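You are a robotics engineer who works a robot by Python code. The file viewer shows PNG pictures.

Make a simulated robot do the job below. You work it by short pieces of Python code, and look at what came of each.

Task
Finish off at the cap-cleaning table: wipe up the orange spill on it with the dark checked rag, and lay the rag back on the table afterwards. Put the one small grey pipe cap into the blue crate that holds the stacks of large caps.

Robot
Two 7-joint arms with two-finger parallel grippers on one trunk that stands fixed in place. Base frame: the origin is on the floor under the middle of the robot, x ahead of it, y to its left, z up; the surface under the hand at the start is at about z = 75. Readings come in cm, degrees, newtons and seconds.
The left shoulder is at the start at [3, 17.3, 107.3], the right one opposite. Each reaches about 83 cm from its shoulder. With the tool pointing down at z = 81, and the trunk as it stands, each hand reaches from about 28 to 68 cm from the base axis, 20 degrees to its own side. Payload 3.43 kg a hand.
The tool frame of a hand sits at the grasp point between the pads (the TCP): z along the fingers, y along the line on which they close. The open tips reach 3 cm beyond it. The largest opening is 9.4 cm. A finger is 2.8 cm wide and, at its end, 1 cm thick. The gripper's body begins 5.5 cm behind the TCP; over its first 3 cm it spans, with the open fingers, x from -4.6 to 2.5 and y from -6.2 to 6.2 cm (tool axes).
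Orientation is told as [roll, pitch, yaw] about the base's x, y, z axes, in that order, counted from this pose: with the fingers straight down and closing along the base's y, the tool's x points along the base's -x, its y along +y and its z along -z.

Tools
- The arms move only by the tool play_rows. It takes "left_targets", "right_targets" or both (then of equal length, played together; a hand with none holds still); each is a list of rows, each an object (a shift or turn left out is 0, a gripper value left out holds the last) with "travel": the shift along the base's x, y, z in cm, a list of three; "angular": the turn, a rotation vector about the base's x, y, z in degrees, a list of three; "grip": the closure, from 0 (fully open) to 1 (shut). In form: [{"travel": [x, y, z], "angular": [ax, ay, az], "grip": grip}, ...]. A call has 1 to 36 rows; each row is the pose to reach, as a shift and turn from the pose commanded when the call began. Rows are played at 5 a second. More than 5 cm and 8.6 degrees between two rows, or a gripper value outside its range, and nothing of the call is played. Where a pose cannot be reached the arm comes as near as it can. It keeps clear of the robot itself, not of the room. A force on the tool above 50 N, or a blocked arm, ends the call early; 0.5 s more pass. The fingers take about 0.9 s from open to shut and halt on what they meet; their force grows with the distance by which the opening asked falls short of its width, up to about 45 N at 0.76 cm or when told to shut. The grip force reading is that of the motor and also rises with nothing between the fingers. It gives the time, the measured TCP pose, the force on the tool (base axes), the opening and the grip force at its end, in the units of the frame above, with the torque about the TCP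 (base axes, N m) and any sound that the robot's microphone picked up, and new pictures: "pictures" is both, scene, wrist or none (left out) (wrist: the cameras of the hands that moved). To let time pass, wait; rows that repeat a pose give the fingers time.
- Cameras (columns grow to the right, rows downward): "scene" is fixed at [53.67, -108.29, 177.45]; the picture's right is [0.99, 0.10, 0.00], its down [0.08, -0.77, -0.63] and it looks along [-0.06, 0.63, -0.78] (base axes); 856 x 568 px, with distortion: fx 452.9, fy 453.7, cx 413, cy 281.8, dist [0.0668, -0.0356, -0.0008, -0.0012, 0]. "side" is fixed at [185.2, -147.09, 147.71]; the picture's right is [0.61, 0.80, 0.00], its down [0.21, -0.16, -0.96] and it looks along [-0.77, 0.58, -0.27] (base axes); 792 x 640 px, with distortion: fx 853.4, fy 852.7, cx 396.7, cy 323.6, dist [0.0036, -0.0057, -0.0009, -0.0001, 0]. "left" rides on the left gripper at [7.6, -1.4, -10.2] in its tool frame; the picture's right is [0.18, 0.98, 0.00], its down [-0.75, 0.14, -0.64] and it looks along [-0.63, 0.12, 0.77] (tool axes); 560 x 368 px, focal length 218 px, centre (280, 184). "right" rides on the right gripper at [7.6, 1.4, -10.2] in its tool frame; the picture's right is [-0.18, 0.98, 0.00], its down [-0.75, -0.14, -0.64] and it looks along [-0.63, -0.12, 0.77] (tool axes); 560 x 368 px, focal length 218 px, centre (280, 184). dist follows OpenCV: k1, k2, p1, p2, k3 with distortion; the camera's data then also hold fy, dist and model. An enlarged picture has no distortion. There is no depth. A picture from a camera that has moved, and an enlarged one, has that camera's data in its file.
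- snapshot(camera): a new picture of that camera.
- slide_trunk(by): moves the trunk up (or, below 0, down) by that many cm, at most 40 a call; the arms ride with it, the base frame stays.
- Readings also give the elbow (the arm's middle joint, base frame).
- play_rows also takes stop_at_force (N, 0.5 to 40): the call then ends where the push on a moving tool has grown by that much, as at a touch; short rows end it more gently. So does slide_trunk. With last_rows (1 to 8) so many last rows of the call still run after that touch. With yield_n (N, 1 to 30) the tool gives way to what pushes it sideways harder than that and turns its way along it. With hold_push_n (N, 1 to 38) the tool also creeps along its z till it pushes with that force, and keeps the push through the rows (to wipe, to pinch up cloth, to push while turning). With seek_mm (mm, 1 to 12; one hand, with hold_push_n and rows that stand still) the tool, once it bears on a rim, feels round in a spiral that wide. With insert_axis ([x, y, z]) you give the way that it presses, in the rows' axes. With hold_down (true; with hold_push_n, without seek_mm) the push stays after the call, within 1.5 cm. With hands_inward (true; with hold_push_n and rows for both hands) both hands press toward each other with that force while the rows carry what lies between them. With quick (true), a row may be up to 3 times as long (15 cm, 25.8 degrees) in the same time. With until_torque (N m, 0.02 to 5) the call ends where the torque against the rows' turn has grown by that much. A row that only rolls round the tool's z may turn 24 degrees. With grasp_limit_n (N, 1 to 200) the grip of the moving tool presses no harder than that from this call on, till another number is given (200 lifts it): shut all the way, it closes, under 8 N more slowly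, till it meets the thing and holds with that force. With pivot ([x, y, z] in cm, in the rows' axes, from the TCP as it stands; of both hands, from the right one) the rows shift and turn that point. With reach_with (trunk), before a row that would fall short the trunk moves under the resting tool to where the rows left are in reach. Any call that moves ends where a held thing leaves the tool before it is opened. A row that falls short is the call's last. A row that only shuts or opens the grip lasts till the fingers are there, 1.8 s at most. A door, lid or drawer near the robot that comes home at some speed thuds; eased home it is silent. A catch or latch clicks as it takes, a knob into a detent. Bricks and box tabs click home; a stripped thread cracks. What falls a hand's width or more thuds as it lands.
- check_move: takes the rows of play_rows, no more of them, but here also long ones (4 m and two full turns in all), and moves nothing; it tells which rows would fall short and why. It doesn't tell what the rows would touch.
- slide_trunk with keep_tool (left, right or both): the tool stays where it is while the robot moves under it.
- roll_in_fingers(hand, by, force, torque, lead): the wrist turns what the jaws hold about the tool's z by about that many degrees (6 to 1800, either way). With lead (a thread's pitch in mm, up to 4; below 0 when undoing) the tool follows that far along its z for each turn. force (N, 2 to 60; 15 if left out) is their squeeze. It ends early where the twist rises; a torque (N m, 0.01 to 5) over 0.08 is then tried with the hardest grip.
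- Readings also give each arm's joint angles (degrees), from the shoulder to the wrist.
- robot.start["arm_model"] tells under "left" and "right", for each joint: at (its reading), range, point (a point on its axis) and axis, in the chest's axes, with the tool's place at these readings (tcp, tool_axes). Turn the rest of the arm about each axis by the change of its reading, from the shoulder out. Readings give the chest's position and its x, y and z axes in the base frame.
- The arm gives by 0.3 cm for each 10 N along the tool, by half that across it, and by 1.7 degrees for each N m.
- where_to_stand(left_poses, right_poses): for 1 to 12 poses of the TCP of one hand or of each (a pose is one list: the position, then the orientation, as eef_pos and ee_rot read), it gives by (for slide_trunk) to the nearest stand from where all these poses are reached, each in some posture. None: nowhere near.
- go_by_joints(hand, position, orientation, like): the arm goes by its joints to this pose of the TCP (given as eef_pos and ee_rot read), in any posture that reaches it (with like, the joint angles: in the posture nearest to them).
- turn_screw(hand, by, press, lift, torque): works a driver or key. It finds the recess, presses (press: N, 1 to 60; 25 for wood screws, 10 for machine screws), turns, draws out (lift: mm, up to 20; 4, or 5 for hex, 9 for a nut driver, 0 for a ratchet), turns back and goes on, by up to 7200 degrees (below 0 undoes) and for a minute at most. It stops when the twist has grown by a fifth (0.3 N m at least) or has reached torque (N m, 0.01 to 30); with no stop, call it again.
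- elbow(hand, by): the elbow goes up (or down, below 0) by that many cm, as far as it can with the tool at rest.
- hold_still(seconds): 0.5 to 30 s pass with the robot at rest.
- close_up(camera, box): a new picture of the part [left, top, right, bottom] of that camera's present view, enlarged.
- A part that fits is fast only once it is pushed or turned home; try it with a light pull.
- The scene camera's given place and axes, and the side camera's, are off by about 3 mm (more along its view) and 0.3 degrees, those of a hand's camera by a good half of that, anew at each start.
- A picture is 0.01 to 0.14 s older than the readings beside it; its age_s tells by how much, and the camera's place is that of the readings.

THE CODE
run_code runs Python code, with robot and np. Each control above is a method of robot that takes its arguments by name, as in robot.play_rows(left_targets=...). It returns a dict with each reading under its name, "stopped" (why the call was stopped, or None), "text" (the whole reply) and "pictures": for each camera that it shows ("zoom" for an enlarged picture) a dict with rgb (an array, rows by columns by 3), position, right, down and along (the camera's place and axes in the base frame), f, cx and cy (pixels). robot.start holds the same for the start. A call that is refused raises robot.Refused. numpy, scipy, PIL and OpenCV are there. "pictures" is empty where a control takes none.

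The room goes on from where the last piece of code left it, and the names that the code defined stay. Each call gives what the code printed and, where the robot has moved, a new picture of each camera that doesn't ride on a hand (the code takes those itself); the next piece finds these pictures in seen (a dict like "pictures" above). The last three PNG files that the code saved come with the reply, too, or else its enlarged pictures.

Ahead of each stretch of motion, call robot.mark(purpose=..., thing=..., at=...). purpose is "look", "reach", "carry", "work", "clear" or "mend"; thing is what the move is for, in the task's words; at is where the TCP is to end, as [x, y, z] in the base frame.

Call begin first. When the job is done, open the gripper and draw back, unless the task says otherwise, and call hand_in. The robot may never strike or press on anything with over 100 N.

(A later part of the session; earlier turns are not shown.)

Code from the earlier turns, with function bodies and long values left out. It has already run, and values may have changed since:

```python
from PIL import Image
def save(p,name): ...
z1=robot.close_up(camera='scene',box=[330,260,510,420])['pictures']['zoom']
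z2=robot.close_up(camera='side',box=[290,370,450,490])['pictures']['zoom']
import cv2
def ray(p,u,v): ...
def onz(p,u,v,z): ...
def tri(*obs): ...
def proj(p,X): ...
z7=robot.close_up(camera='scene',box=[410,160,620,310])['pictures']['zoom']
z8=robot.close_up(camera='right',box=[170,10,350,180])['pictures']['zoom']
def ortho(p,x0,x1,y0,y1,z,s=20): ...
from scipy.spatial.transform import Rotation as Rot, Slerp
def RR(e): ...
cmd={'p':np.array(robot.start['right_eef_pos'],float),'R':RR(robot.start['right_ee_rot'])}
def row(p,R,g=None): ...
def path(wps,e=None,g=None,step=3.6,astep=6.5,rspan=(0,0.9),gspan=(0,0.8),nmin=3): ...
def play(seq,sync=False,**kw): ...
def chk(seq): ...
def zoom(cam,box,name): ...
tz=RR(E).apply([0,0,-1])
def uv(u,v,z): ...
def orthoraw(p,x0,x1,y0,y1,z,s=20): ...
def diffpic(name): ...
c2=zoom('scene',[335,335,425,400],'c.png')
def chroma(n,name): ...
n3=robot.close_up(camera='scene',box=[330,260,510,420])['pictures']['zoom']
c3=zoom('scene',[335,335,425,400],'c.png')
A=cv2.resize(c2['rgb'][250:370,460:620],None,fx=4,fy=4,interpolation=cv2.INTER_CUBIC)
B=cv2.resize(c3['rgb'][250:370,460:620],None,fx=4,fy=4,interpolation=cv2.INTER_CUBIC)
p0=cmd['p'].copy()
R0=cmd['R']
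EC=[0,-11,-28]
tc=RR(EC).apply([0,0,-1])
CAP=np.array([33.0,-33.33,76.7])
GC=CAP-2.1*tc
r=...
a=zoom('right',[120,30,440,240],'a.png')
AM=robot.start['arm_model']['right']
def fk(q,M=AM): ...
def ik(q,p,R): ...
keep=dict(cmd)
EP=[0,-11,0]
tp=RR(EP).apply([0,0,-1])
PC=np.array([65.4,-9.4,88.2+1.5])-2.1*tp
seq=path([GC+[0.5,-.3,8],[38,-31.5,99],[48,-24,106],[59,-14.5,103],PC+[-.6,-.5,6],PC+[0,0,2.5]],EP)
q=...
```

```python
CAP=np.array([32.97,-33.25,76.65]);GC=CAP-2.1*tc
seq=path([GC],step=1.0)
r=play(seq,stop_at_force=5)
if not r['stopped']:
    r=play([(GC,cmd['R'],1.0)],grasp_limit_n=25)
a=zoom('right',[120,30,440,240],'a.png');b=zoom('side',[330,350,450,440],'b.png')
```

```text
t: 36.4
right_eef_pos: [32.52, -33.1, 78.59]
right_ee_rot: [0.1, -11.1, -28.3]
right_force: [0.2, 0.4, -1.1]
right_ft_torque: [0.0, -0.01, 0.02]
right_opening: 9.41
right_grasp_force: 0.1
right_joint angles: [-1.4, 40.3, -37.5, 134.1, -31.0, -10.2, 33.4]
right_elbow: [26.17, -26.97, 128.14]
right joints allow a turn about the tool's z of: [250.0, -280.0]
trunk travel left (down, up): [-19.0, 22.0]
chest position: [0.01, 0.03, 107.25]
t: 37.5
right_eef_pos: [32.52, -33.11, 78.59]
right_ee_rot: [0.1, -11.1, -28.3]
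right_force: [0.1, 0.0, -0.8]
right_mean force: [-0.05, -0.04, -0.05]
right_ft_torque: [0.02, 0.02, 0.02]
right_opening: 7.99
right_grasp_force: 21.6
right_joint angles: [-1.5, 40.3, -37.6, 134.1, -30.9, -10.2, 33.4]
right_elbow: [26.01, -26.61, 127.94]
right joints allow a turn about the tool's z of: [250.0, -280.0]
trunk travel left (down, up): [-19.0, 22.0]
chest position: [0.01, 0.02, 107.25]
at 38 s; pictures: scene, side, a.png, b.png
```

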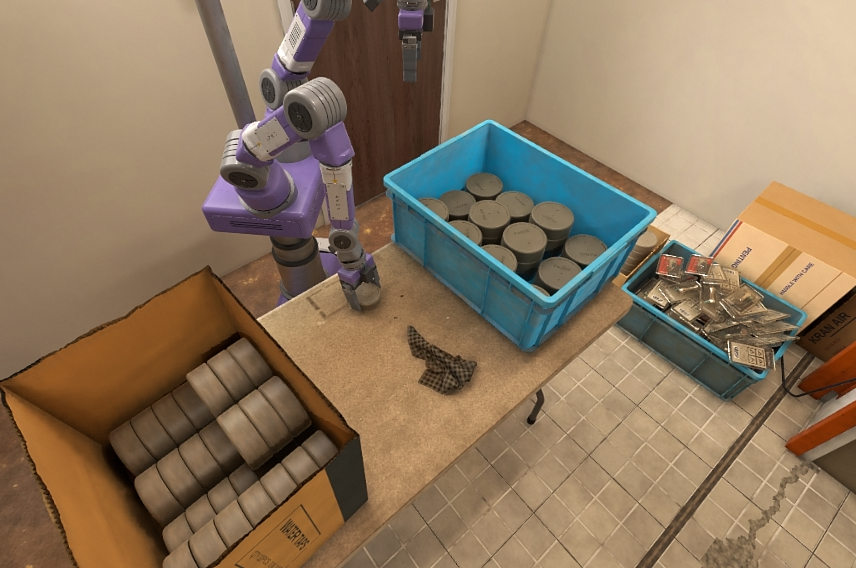

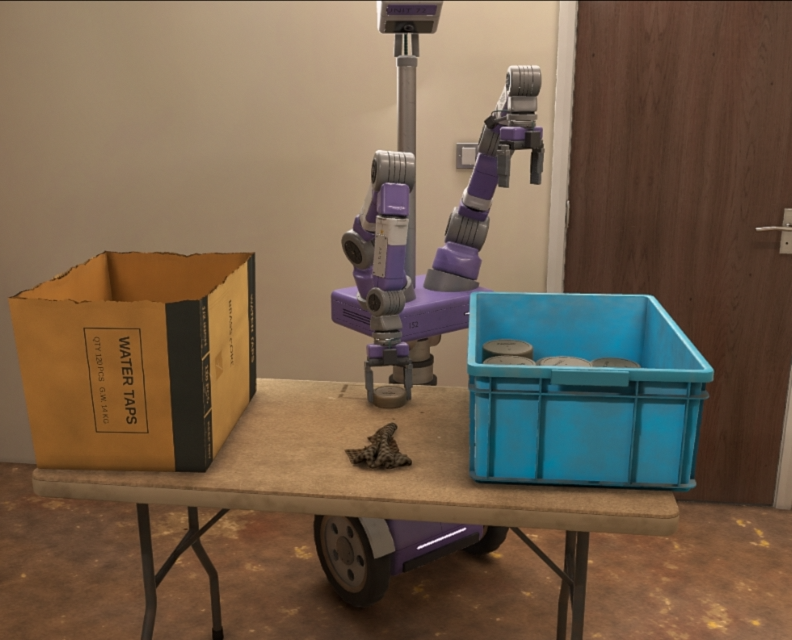

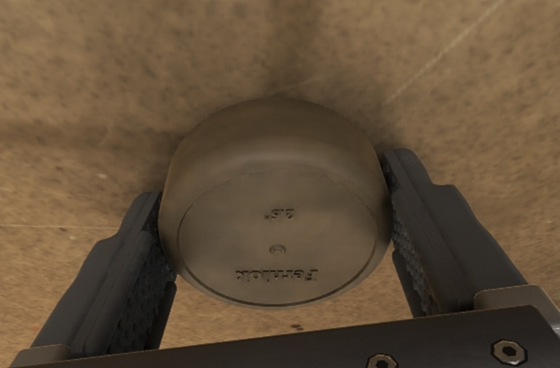

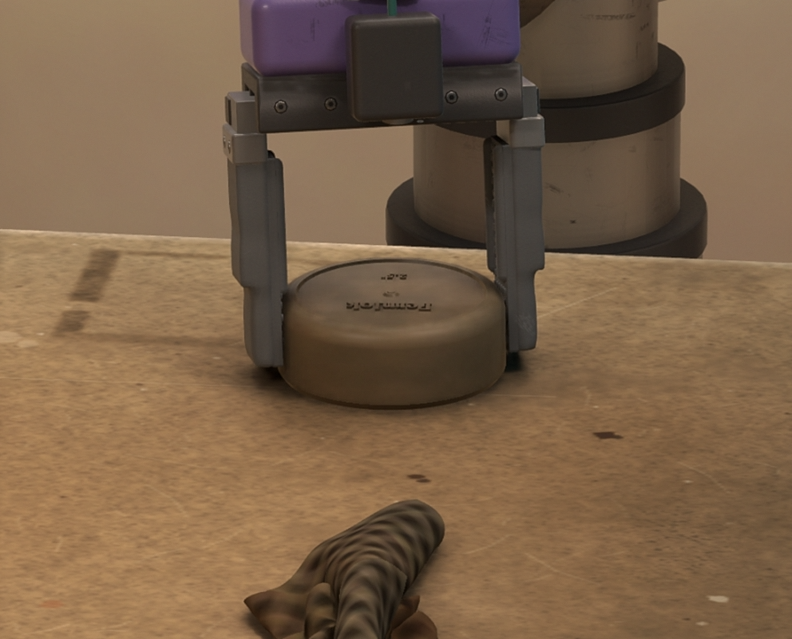

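```python
PC=np.array([65.5,-9.3,88.1+1.5])-2.1*tp
seq=path([GC+[0.5,-.3,8],[38,-31.5,100],[48,-24,107],[59,-14.5,103.5],PC+[-.6,-.5,6],PC+[0,0,2.5]],EP)
n=len(seq);t=np.clip(np.arange(1,n+1)/12,0,1);t=t*t*(3-2*t)
lrows=[{'travel':[0,float(10*x),0]} for x in t]
txt=robot.check_move(right_targets=[row(*s) for s in seq],left_targets=lrows)['text'];print(txt)
if 'every row is in reach' in txt:
    robot.mark(purpose='carry',thing='small grey pipe cap, into the blue crate',at=PC.round(1).tolist())
    r=play(seq,left_targets=lrows)
a=zoom('right',[100,20,460,260],'a.png');c=zoom('scene',[440,160,560,260],'c.png');l=zoom('left',[100,40,300,200],'l.png')
```

```text
every row is in reach
t: 39.3
right_eef_pos: [35.35, -32.68, 94.63]
right_ee_rot: [0.0, -11.1, -20.5]
right_force: [-0.5, -0.1, -0.4]
right_ft_torque: [0.0, -0.02, 0.03]
right_opening: 6.12
right_grasp_force: 0.2
right_joint angles: [-7.6, 8.9, -29.8, 130.0, -31.3, 26.8, 23.8]
right_elbow: [11.04, -28.45, 136.53]
left joints allow a turn about the tool's z of: [210.0, -150.0]
right joints allow a turn about the tool's z of: [240.0, -200.0]
trunk travel left (down, up): [-19.0, 22.0]
chest position: [0.03, 0.02, 107.25]
stopped in row 6 (right hand): the held thing left the tool; the commanded pose is now the measured one
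at 40 s; pictures: scene, side, a.png, c.png, l.png
```

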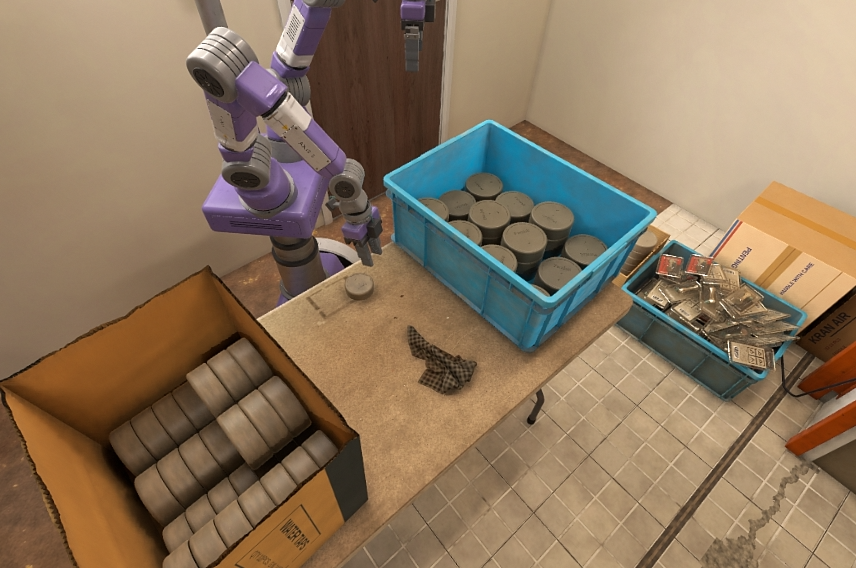

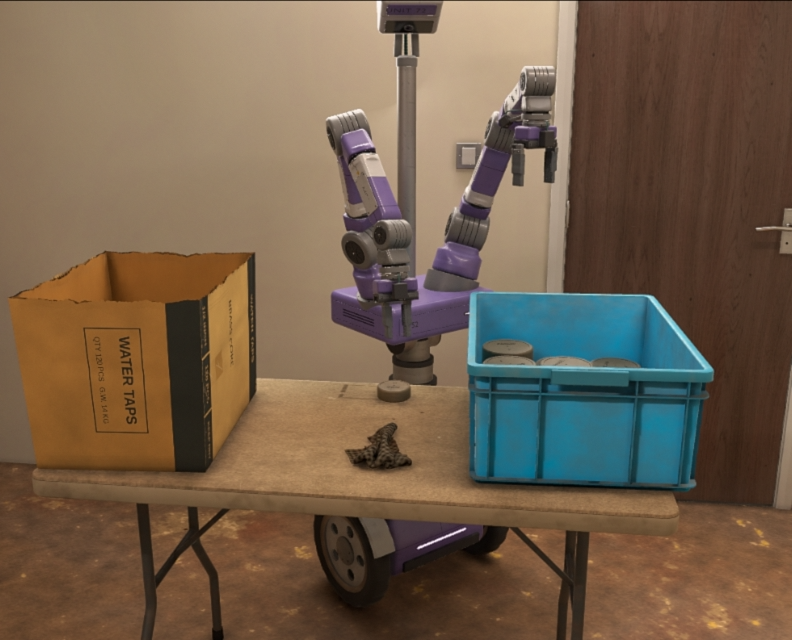

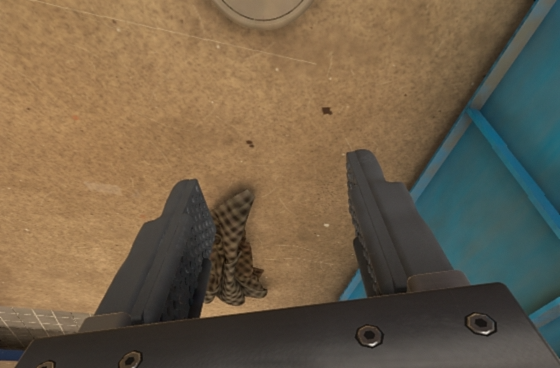

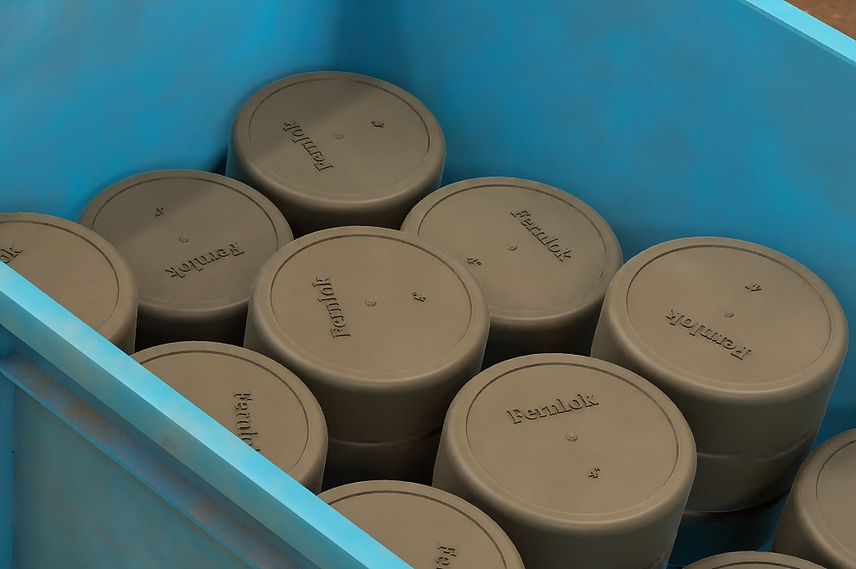

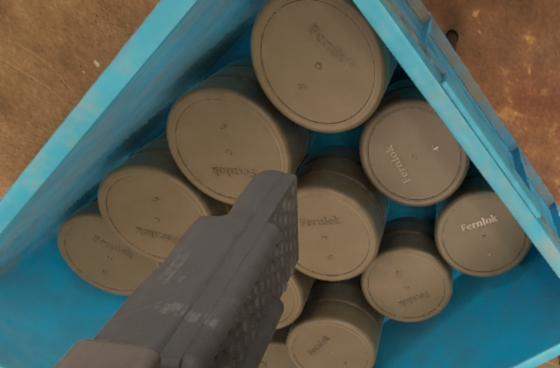

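```python
print(r['text'])
c=zoom('scene',[320,225,420,310],'c.png');b=zoom('side',[350,295,440,410],'b.png');a=zoom('right',[140,0,420,200],'a.png')
```

```text
t: 39.3
left_eef_pos: [42.84, 2.31, 127.83]
left_ee_rot: [0.0, 0.0, 0.0]
left_force: [0.3, 0.2, 0.3]
left_ft_torque: [0.02, 0.0, -0.03]
left_opening: 9.37
left_grasp_force: 0.0
left_joint angles: [-35.0, 31.4, 0.4, 50.5, -17.5, 109.1, 31.2]
left_elbow: [19.54, 15.15, 135.2]
right_eef_pos: [35.35, -32.68, 94.63]
right_ee_rot: [0.0, -11.1, -20.5]
right_force: [-0.5, -0.1, -0.4]
right_ft_torque: [0.0, -0.02, 0.03]
right_opening: 6.12
right_grasp_force: 0.2
right_joint angles: [-7.6, 8.9, -29.8, 130.0, -31.3, 26.8, 23.8]
right_elbow: [11.04, -28.45, 136.53]
left joints allow a turn about the tool's z of: [210.0, -150.0]
right joints allow a turn about the tool's z of: [240.0, -200.0]
trunk travel left (down, up): [-19.0, 22.0]
chest position: [0.03, 0.02, 107.25]
chest axes: [[1.0, 0.0, -0.0002], [0.0, 1.0, 0.0001], [0.0002, -0.0001, 1.0]]
stopped in row 6 (right hand): the held thing left the tool; the commanded pose is now the measured one
at 42 s; pictures: c.png, b.png, a.png
```

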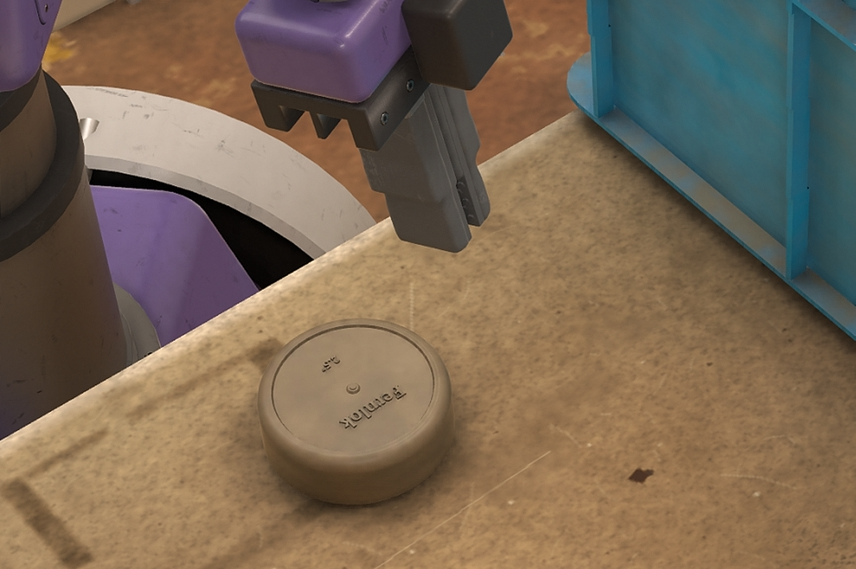

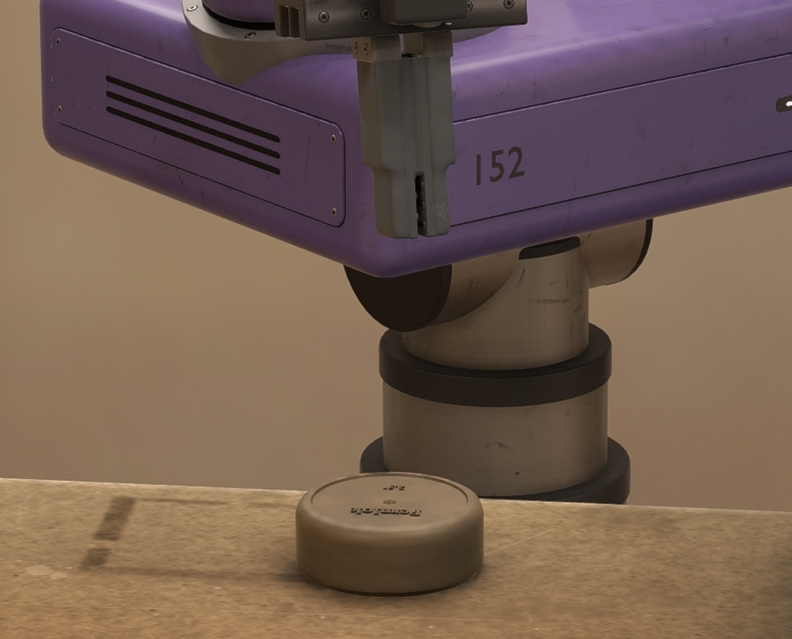

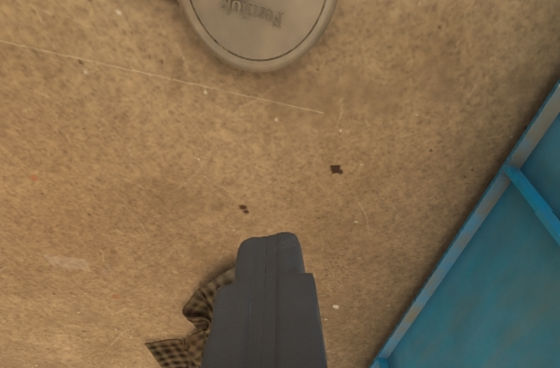

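```python
print(tri((c,353,388),(b,390,502)),onz(c,353,388,78.05),onz(z1,236,117,78.05),onz(c,641,476,75.2),onz(z1,363,129,75.2))
print('glint',onz(a,65,263,75.2), onz(a,116,296,75.2))
C2=onz(c,353,388,78.05)-onz(z1,236,117,78.05)+np.array([32.9,-33.25,0]);print(C2)
EC2=[0,-6,-22];tc2=RR(EC2).apply([0,0,-1]);C2[2]=76.4;G2=C2-2.0*tc2
cmd['g']=1.0
seq=path([G2-9*tc2+[.6,-.3,0],G2-4.2*tc2],EC2,g=0,step=2.0,gspan=(0,.6));chk(seq+[(G2,RR(EC2),None)])
a4=zoom('right',[140,100,230,160],'a.png')
n4=robot.close_up(camera='scene',box=[330,260,510,420])['pictures']['zoom'];k=chroma(n4,'d.png')
```

```text
(array([ 30.47, -30.15,  78.11]), [0.08, 0.08]) [ 30.4709496  -30.01509466  78.05      ] [ 33.10503857 -33.23152553  78.05      ] [ 42.75332207 -31.26876921  75.2       ] [ 42.7324222  -31.25725783  75.2       ]
glint [ 37.43589315 -55.32547437  75.2       ] [ 42.62325234 -54.78404707  75.2       ]
[ 30.26591103 -30.03356913   0.        ]
11 every row is in reach
at 42 s; pictures: scene, side, a.png, d.png
```

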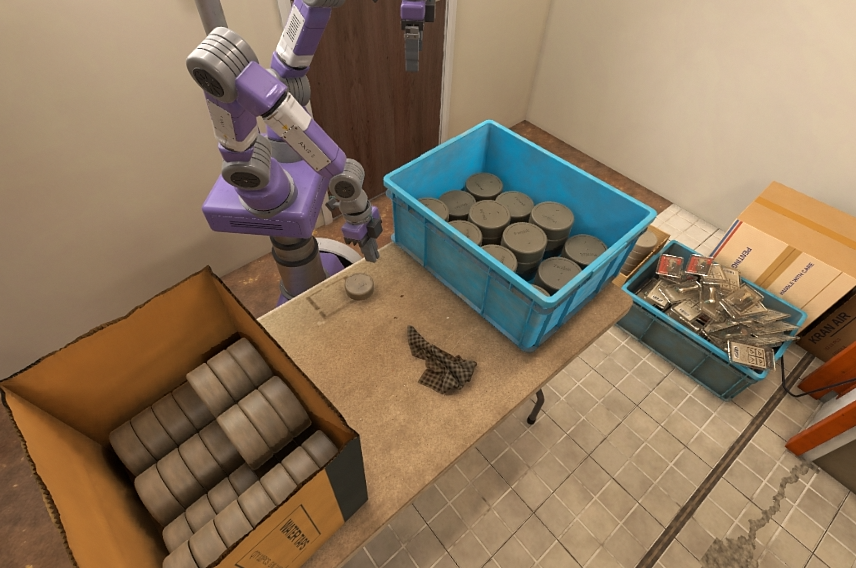

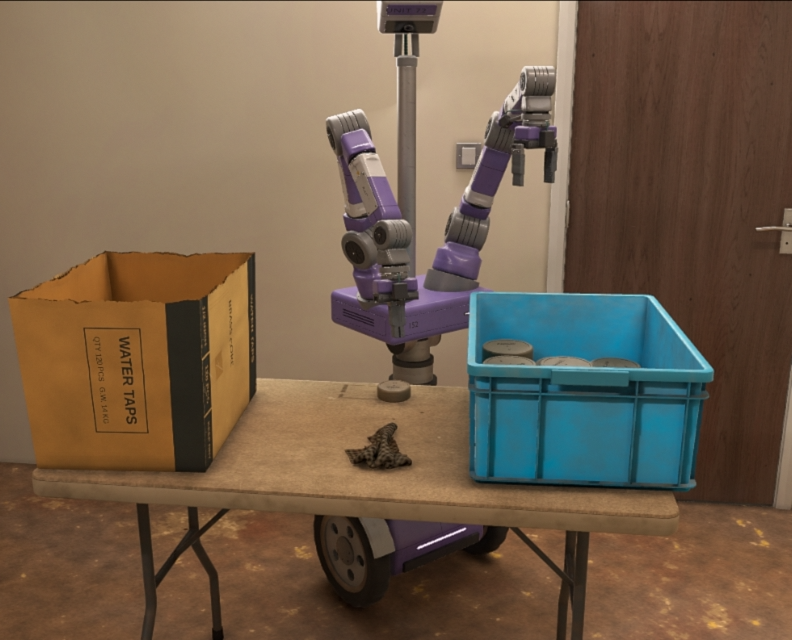

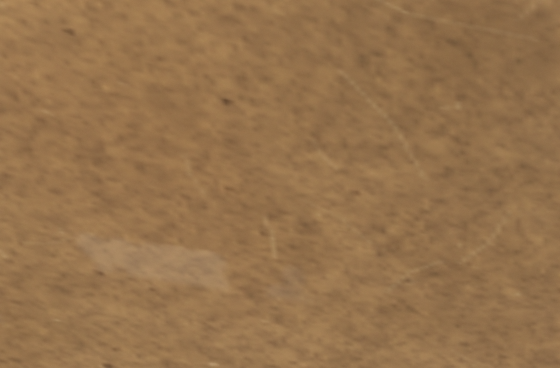

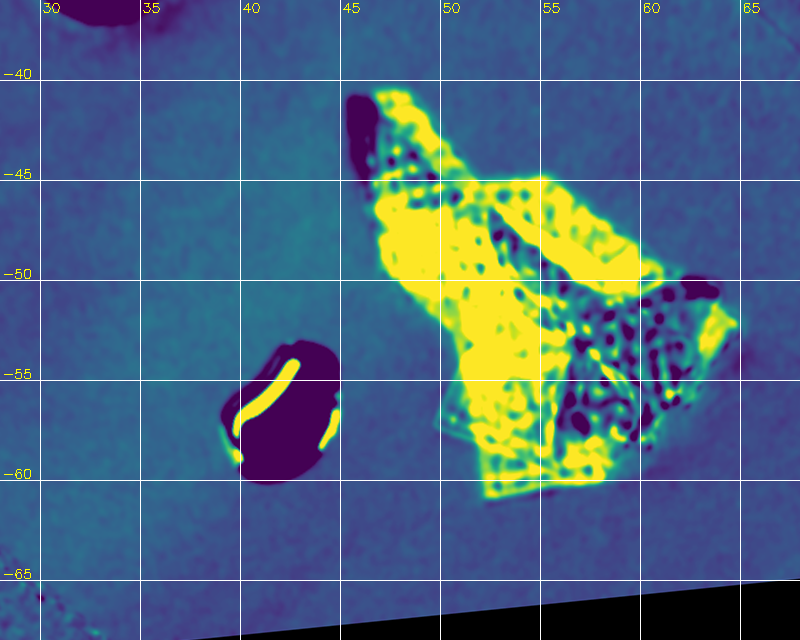

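```python
robot.mark(purpose='mend',thing='small grey pipe cap',at=G2.round(1).tolist())
r=play(seq)
a=zoom('right',[120,30,440,240],'a.png');b=zoom('side',[350,340,440,410],'b.png')
print(cmd['p'],proj(a,[C2[0],C2[1],78.05]))
```

```text
t: 44.2
right_eef_pos: [29.72, -29.76, 82.51]
right_ee_rot: [0.2, -6.2, -21.9]
right_force: [0.7, -0.1, 0.7]
right_ft_torque: [-0.02, 0.0, 0.0]
right_opening: 9.37
right_grasp_force: 0.0
right_joint angles: [-7.3, 30.0, -38.0, 140.9, -42.6, -0.7, 39.2]
right_elbow: [21.67, -26.27, 132.11]
right joints allow a turn about the tool's z of: [340.0, -330.0]
trunk travel left (down, up): [-19.0, 22.0]
chest position: [0.0, 0.02, 107.25]
[ 29.66502499 -29.79079541  82.56603575] [280.23710142 188.52423703]
at 44 s; pictures: scene, side, a.png, b.png
```

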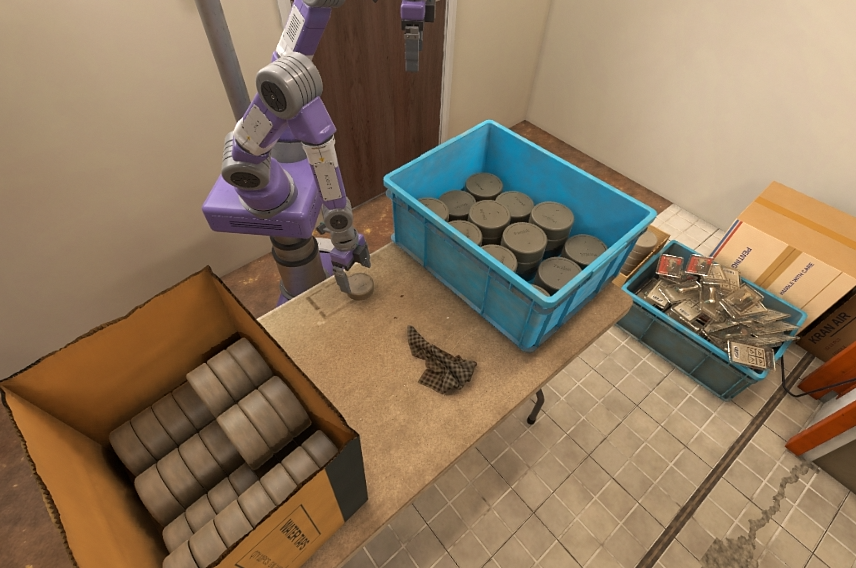

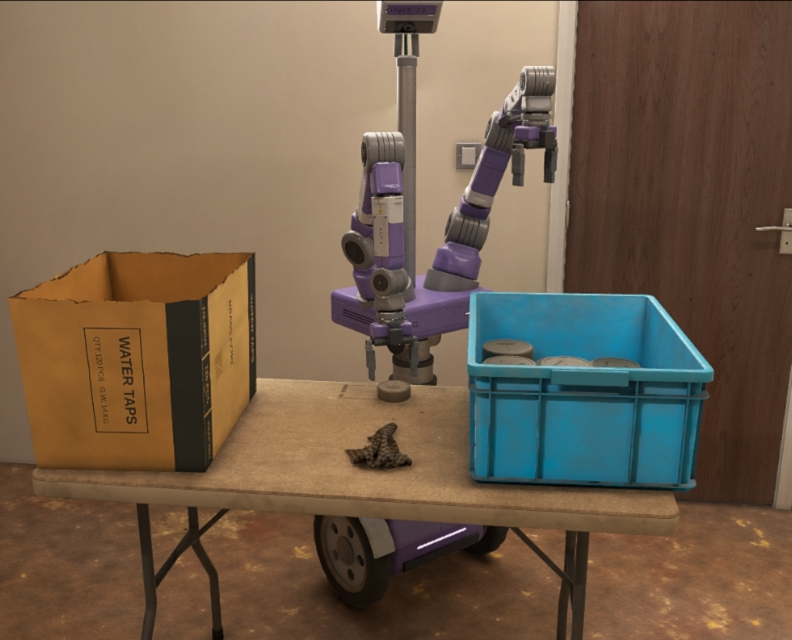

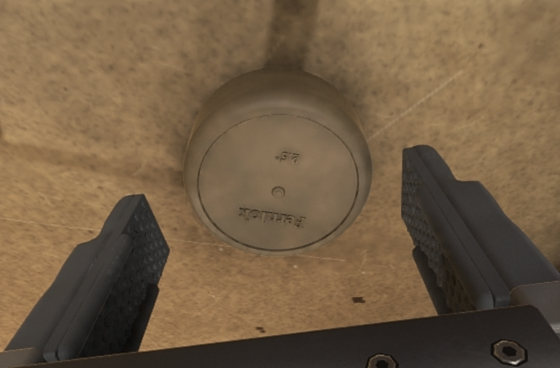

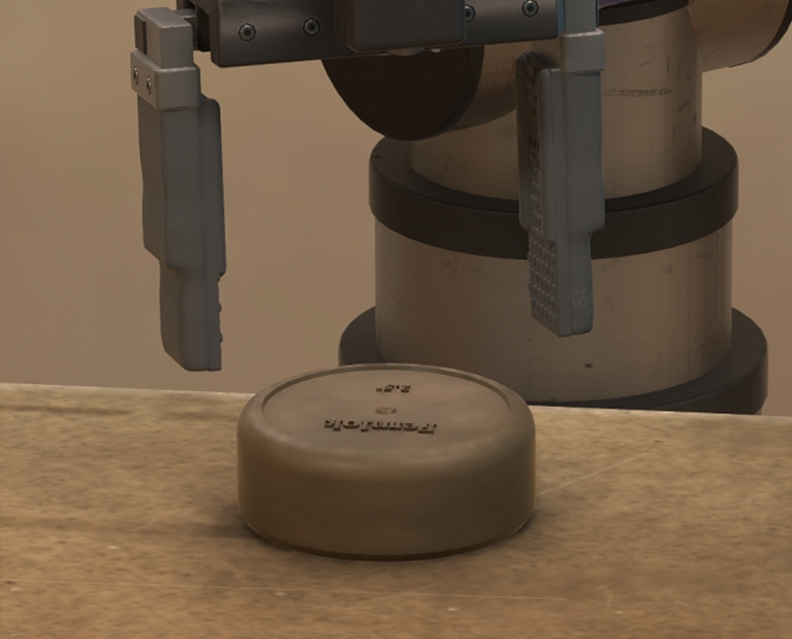

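```python
C3=onz(a,279,192,78.05);C3[2]=76.4;G2=C3-2.0*tc2;print(G2)
r=play(path([G2],step=1.0),stop_at_force=4)
if r['right_eef_pos'][2]<78.8:
    r=play([(cmd['p'],cmd['R'],1.0)],grasp_limit_n=200)
    zg=r['right_eef_pos'][2]
    a1=zoom('right',[120,30,440,240],'a1.png')
    robot.mark(purpose='carry',thing='small grey pipe cap, into the blue crate',at=[65.0,-9.3,91.4])
    r=play(path([cmd['p']+[.2,-.1,3]],step=.8))
a=zoom('right',[120,30,440,240],'a.png');b=zoom('side',[350,340,440,410],'b.png')
```

```text
[ 30.19422325 -30.09795595  78.38904379]
t: 46.5
right_eef_pos: [30.17, -30.17, 78.35]
right_ee_rot: [0.2, -6.2, -21.9]
right_force: [0.3, 0.1, -0.3]
right_ft_torque: [0.0, -0.03, -0.01]
right_opening: 9.37
right_grasp_force: 0.0
right_joint angles: [-4.6, 40.8, -38.0, 137.7, -40.7, -9.0, 39.1]
right_elbow: [26.37, -25.44, 128.66]
right joints allow a turn about the tool's z of: [260.0, -270.0]
trunk travel left (down, up): [-19.0, 22.0]
chest position: [0.02, 0.02, 107.25]
t: 47.7
right_eef_pos: [30.14, -30.18, 78.36]
right_ee_rot: [-0.2, -5.8, -21.9]
right_force: [-0.3, -0.7, 0.2]
right_mean force: [-0.15, 0.06, -0.02]
right_ft_torque: [0.02, 0.0, 0.01]
right_opening: 8.08
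right_grasp_force: 44.8
right_joint angles: [-4.3, 40.6, -37.5, 137.4, -40.8, -8.0, 39.2]
right_elbow: [26.19, -25.41, 128.46]
right joints allow a turn about the tool's z of: [260.0, -270.0]
trunk travel left (down, up): [-19.0, 22.0]
chest position: [0.01, 0.02, 107.25]
t: 49.3
right_eef_pos: [30.24, -30.02, 81.47]
right_ee_rot: [-0.1, -5.9, -21.9]
right_force: [-1.0, -0.2, -1.8]
right_ft_torque: [0.01, 0.01, 0.01]
right_opening: 8.08
right_grasp_force: 45.0
right_joint angles: [-4.8, 32.8, -36.0, 138.6, -41.8, -1.1, 38.6]
right_elbow: [23.13, -26.65, 130.83]
right joints allow a turn about the tool's z of: [340.0, -260.0]
trunk travel left (down, up): [-19.0, 22.0]
chest position: [0.01, 0.02, 107.25]
at 49 s; pictures: scene, side, a1.png, a.png, b.png
```

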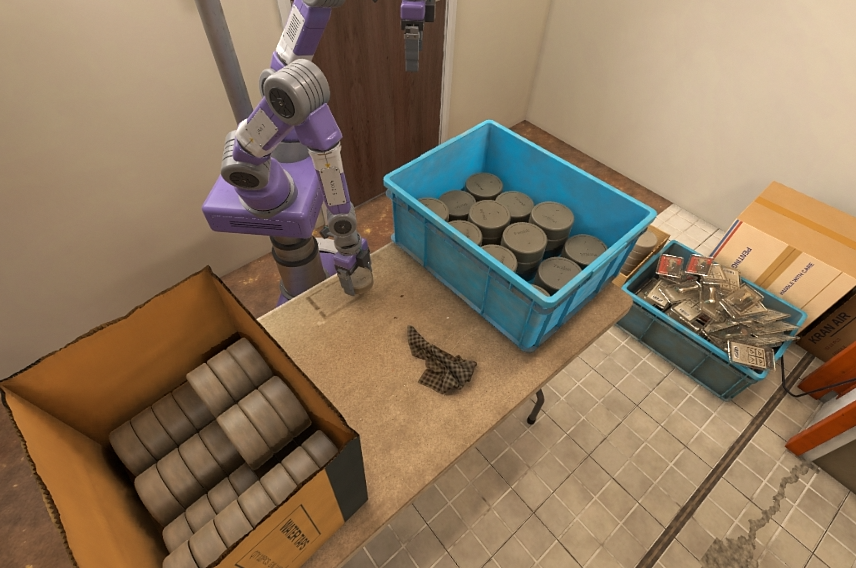

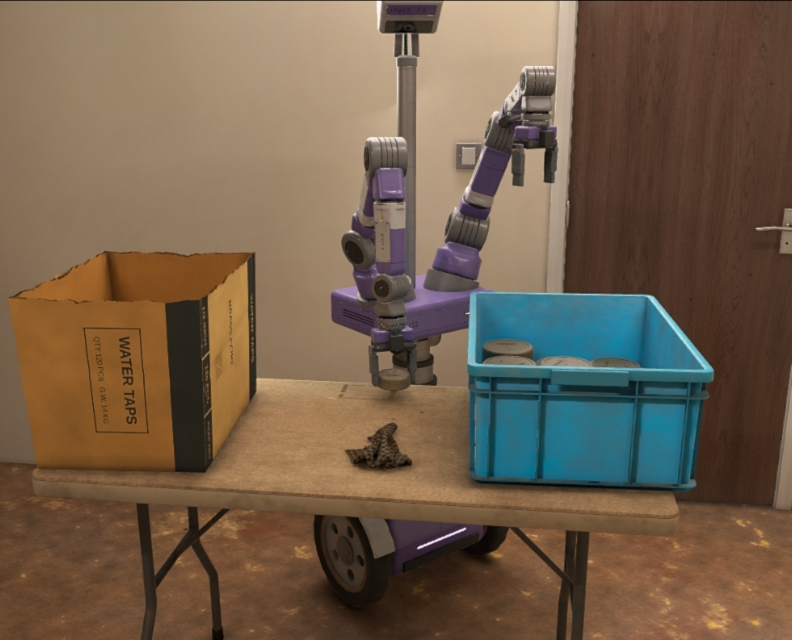

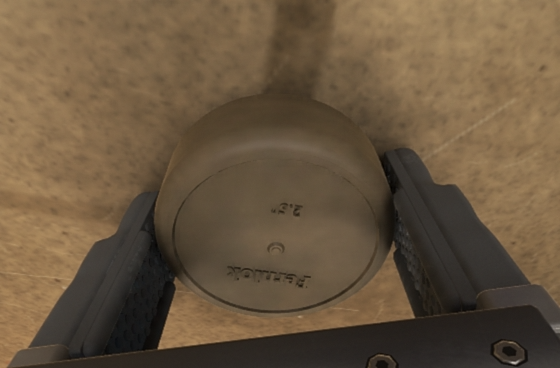

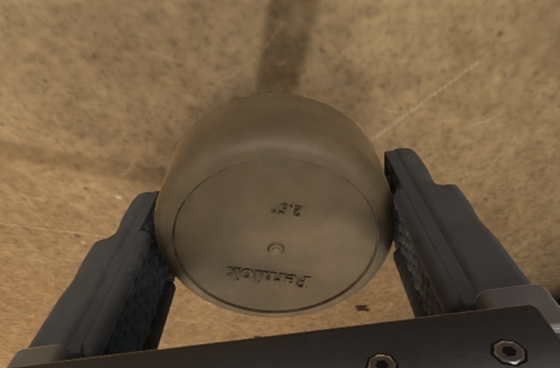

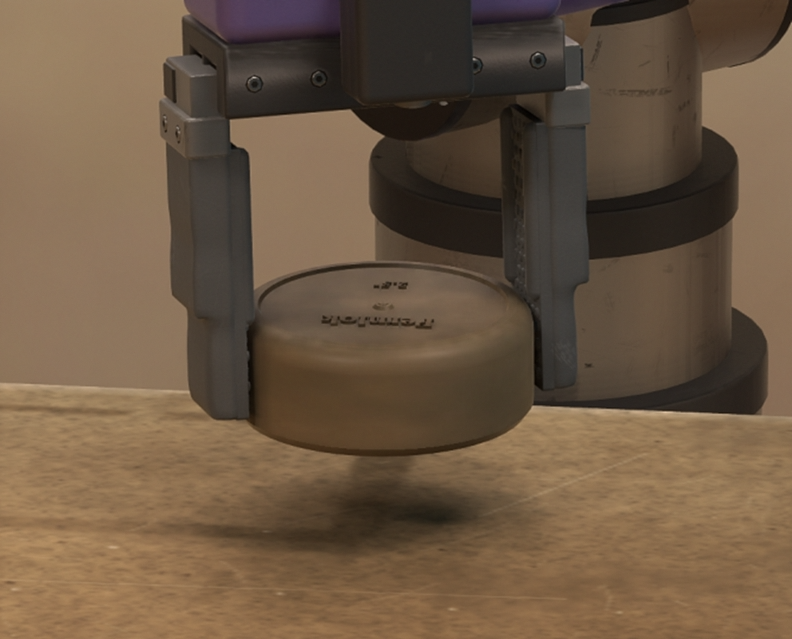

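```python
EP=[0,-6,0];tp=RR(EP).apply([0,0,-1])
PC=np.array([65.3,-9.3,88.1+1.3])-2.0*tp
seq=path([G2+[0.8,-.3,10],[35.5,-30,99.5],[46,-24,106.5],[57,-16,103.5],PC+[-1.2,-.9,6],PC+[-.1,0,2.2]],EP,step=2.3)
if chk(seq):
    r=play(seq)
a=zoom('right',[100,20,460,260],'a.png');c=zoom('scene',[440,150,560,250],'c.png');b=zoom('side',[500,290,620,385],'b.png')
```

```text
30 every row is in reach
t: 55.6
right_eef_pos: [64.96, -9.32, 93.53]
right_ee_rot: [0.0, -6.0, 0.1]
right_force: [-0.1, -0.4, -0.2]
right_ft_torque: [0.01, -0.01, 0.01]
right_opening: 8.08
right_grasp_force: 44.4
right_joint angles: [-11.3, 67.8, -6.1, 39.7, -16.0, 70.4, 13.1]
right_elbow: [33.58, -14.96, 117.68]
right joints allow a turn about the tool's z of: [170.0, -190.0]
trunk travel left (down, up): [-19.0, 22.0]
chest position: [0.03, 0.02, 107.25]
at 56 s; pictures: scene, side, a.png, c.png, b.png
```

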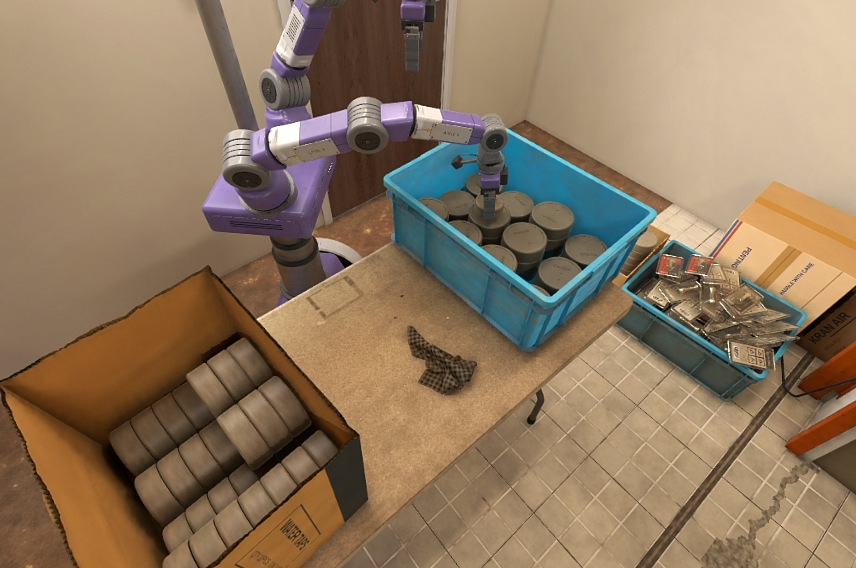

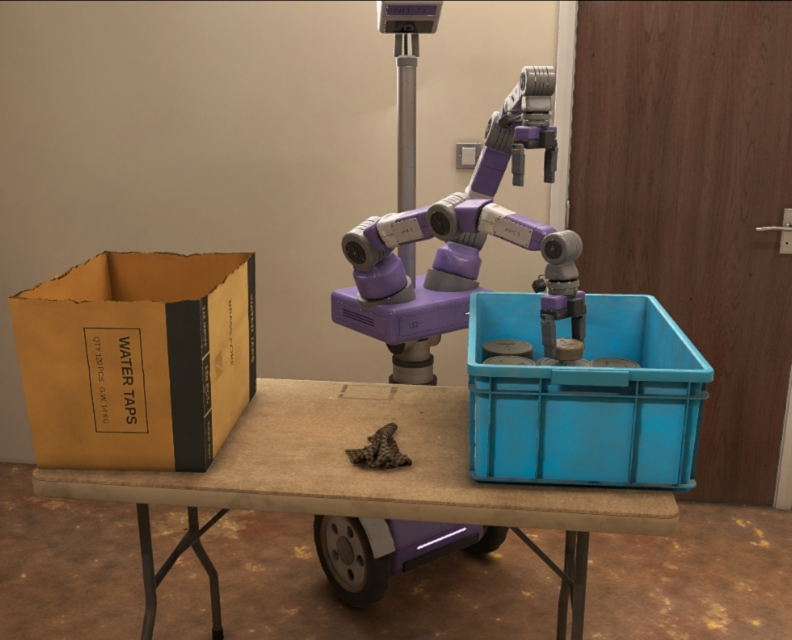

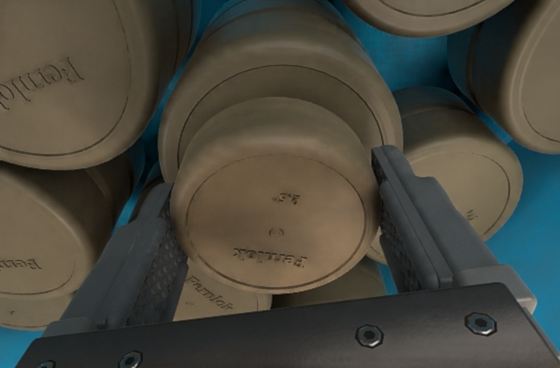

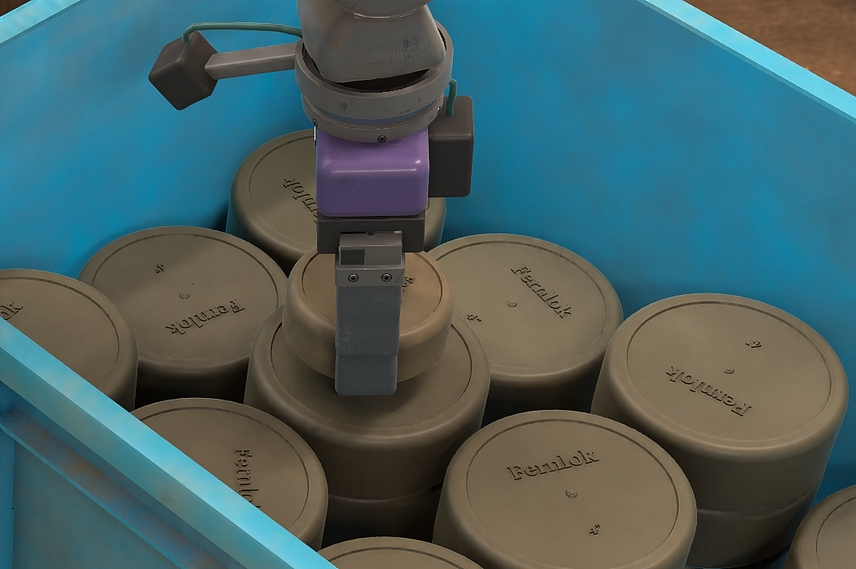

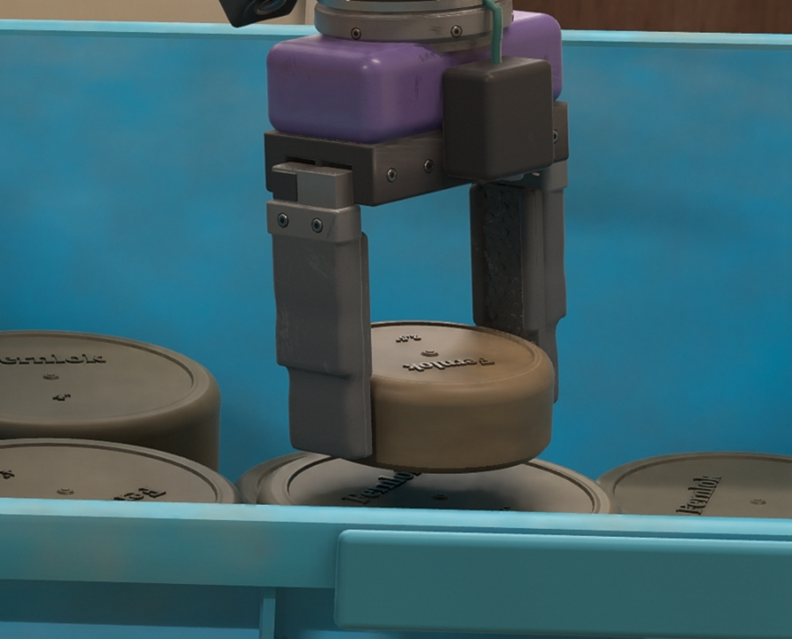

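```python
Cc,err=tri((z7,335,202),(b,441,497));print(Cc,err)
p0=cmd['p'].copy();tgt=np.array([Cc[0]-.15-.21,Cc[1],Cc[2]+3.25-.7]);print(p0,tgt)
if np.linalg.norm(tgt[:2]-p0[:2])<1.5:
    seq=[]
    for t in np.linspace(0,1,9)[1:]:
        p=p0+(tgt-p0)*np.array([min(1,t*2),min(1,t*2),1-(1-t)**1.3]);seq.append((p,cmd['R'],None))
    if chk(seq):r=play(seq,stop_at_force=2.5)
c=zoom('scene',[440,150,560,250],'c.png');b=zoom('side',[500,290,620,385],'b.png')
```

```text
[65.82 -9.24 88.52] [0.01, 0.01]
[64.99094307 -9.3        93.58904379] [65.46 -9.24 91.07]
8 every row is in reach
t: 57.6
right_eef_pos: [65.43, -9.22, 91.67]
right_ee_rot: [-0.1, -6.0, 0.1]
right_force: [0.4, -0.5, 0.3]
right_ft_torque: [-0.01, 0.04, -0.01]
right_opening: 8.08
right_grasp_force: 44.8
right_joint angles: [-10.6, 70.7, -6.1, 37.2, -15.9, 69.9, 12.7]
right_elbow: [33.96, -15.05, 116.31]
right joints allow a turn about the tool's z of: [170.0, -190.0]
trunk travel left (down, up): [-19.0, 22.0]
chest position: [0.0, 0.02, 107.25]
stopped in row 8 (right hand): the force on the tool changed by as much as was asked; the commanded pose now lies on the row's line, as far along as the tool got
at 58 s; pictures: scene, side, c.png, b.png
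```

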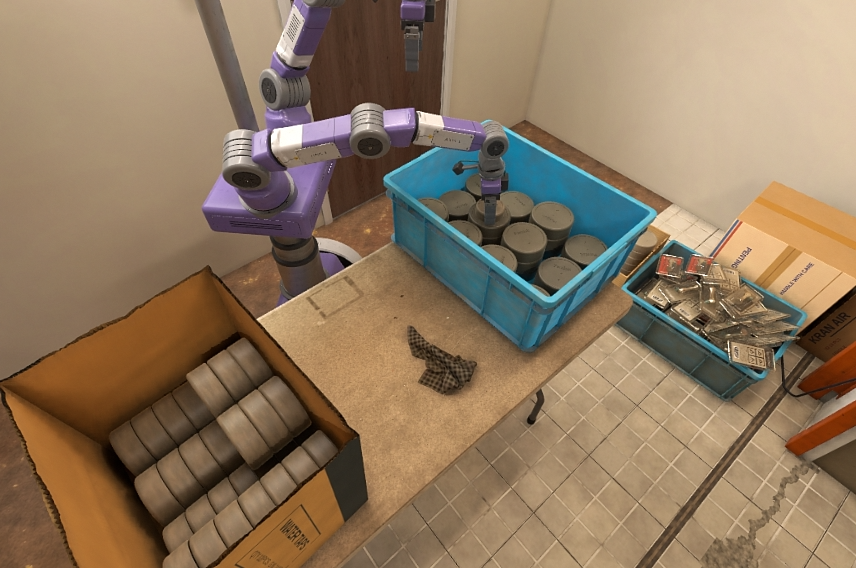

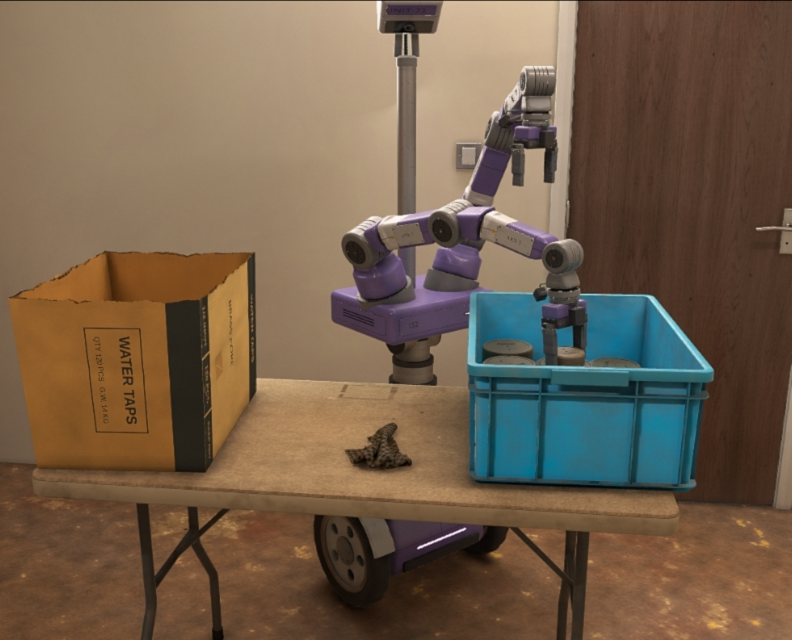

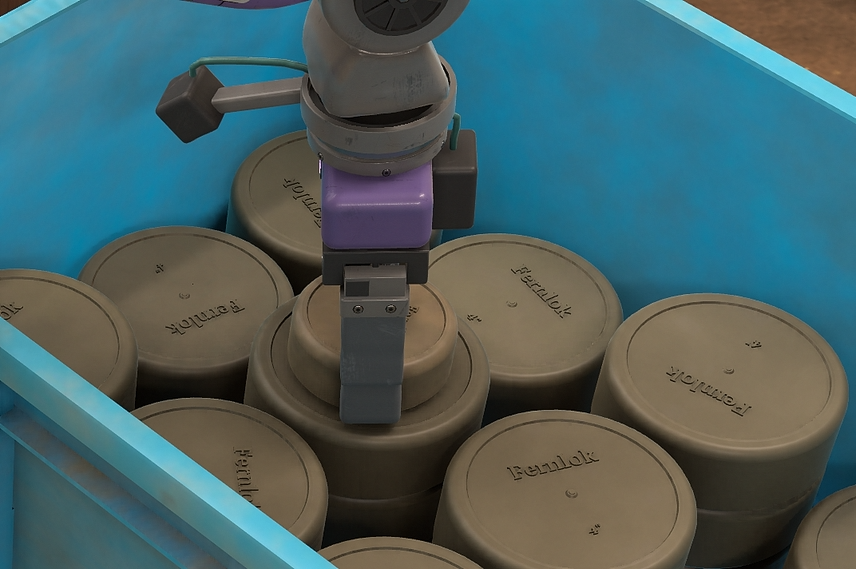

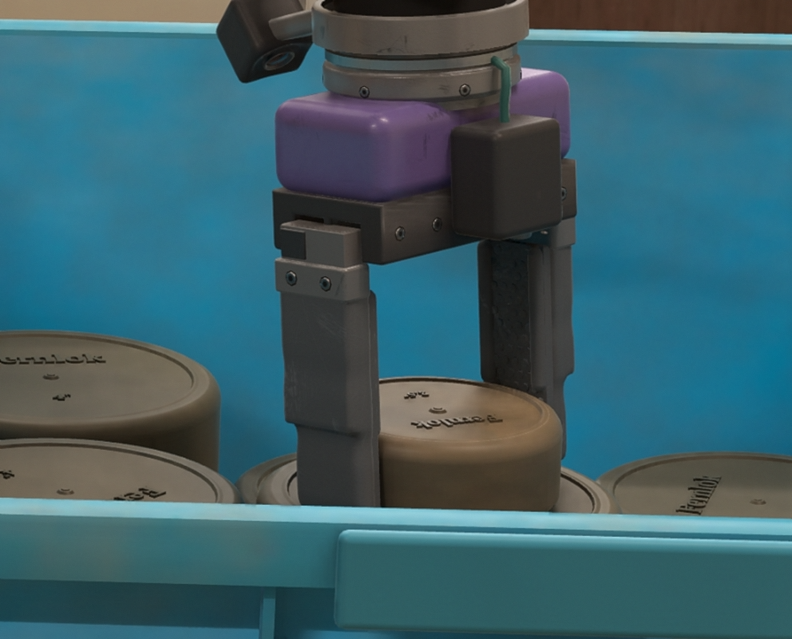

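```python
p0=cmd['p'].copy()
seq=[(p0,cmd['R'],0.0)]+path([p0-4*tp,[61,-12.5,103],[53,-20,110.5],[45,-27,114]],[0,-6,-10],step=3)
if chk(seq):
    robot.mark(purpose='clear',thing='small grey pipe cap',at=[45,-27,114])
    r=play(seq)
c=zoom('scene',[370,110,680,360],'c.png');b=zoom('side',[290,290,720,500],'b.png');n5=zoom('scene',[330,300,500,420],'d.png')
```

```text
16 every row is in reach
t: 61.7
right_eef_pos: [45.1, -27.0, 113.99]
right_ee_rot: [0.1, -6.0, -10.0]
right_force: [-0.4, 0.3, -0.5]
right_ft_torque: [0.03, -0.01, 0.02]
right_opening: 9.39
right_grasp_force: 0.0
right_joint angles: [-11.0, 11.9, -12.3, 89.3, -19.1, 73.3, 12.7]
right_elbow: [12.99, -26.84, 136.53]
right joints allow a turn about the tool's z of: [160.0, -190.0]
trunk travel left (down, up): [-19.0, 22.0]
chest position: [0.01, 0.02, 107.25]
at 62 s; pictures: scene, side, c.png, b.png, d.png
```

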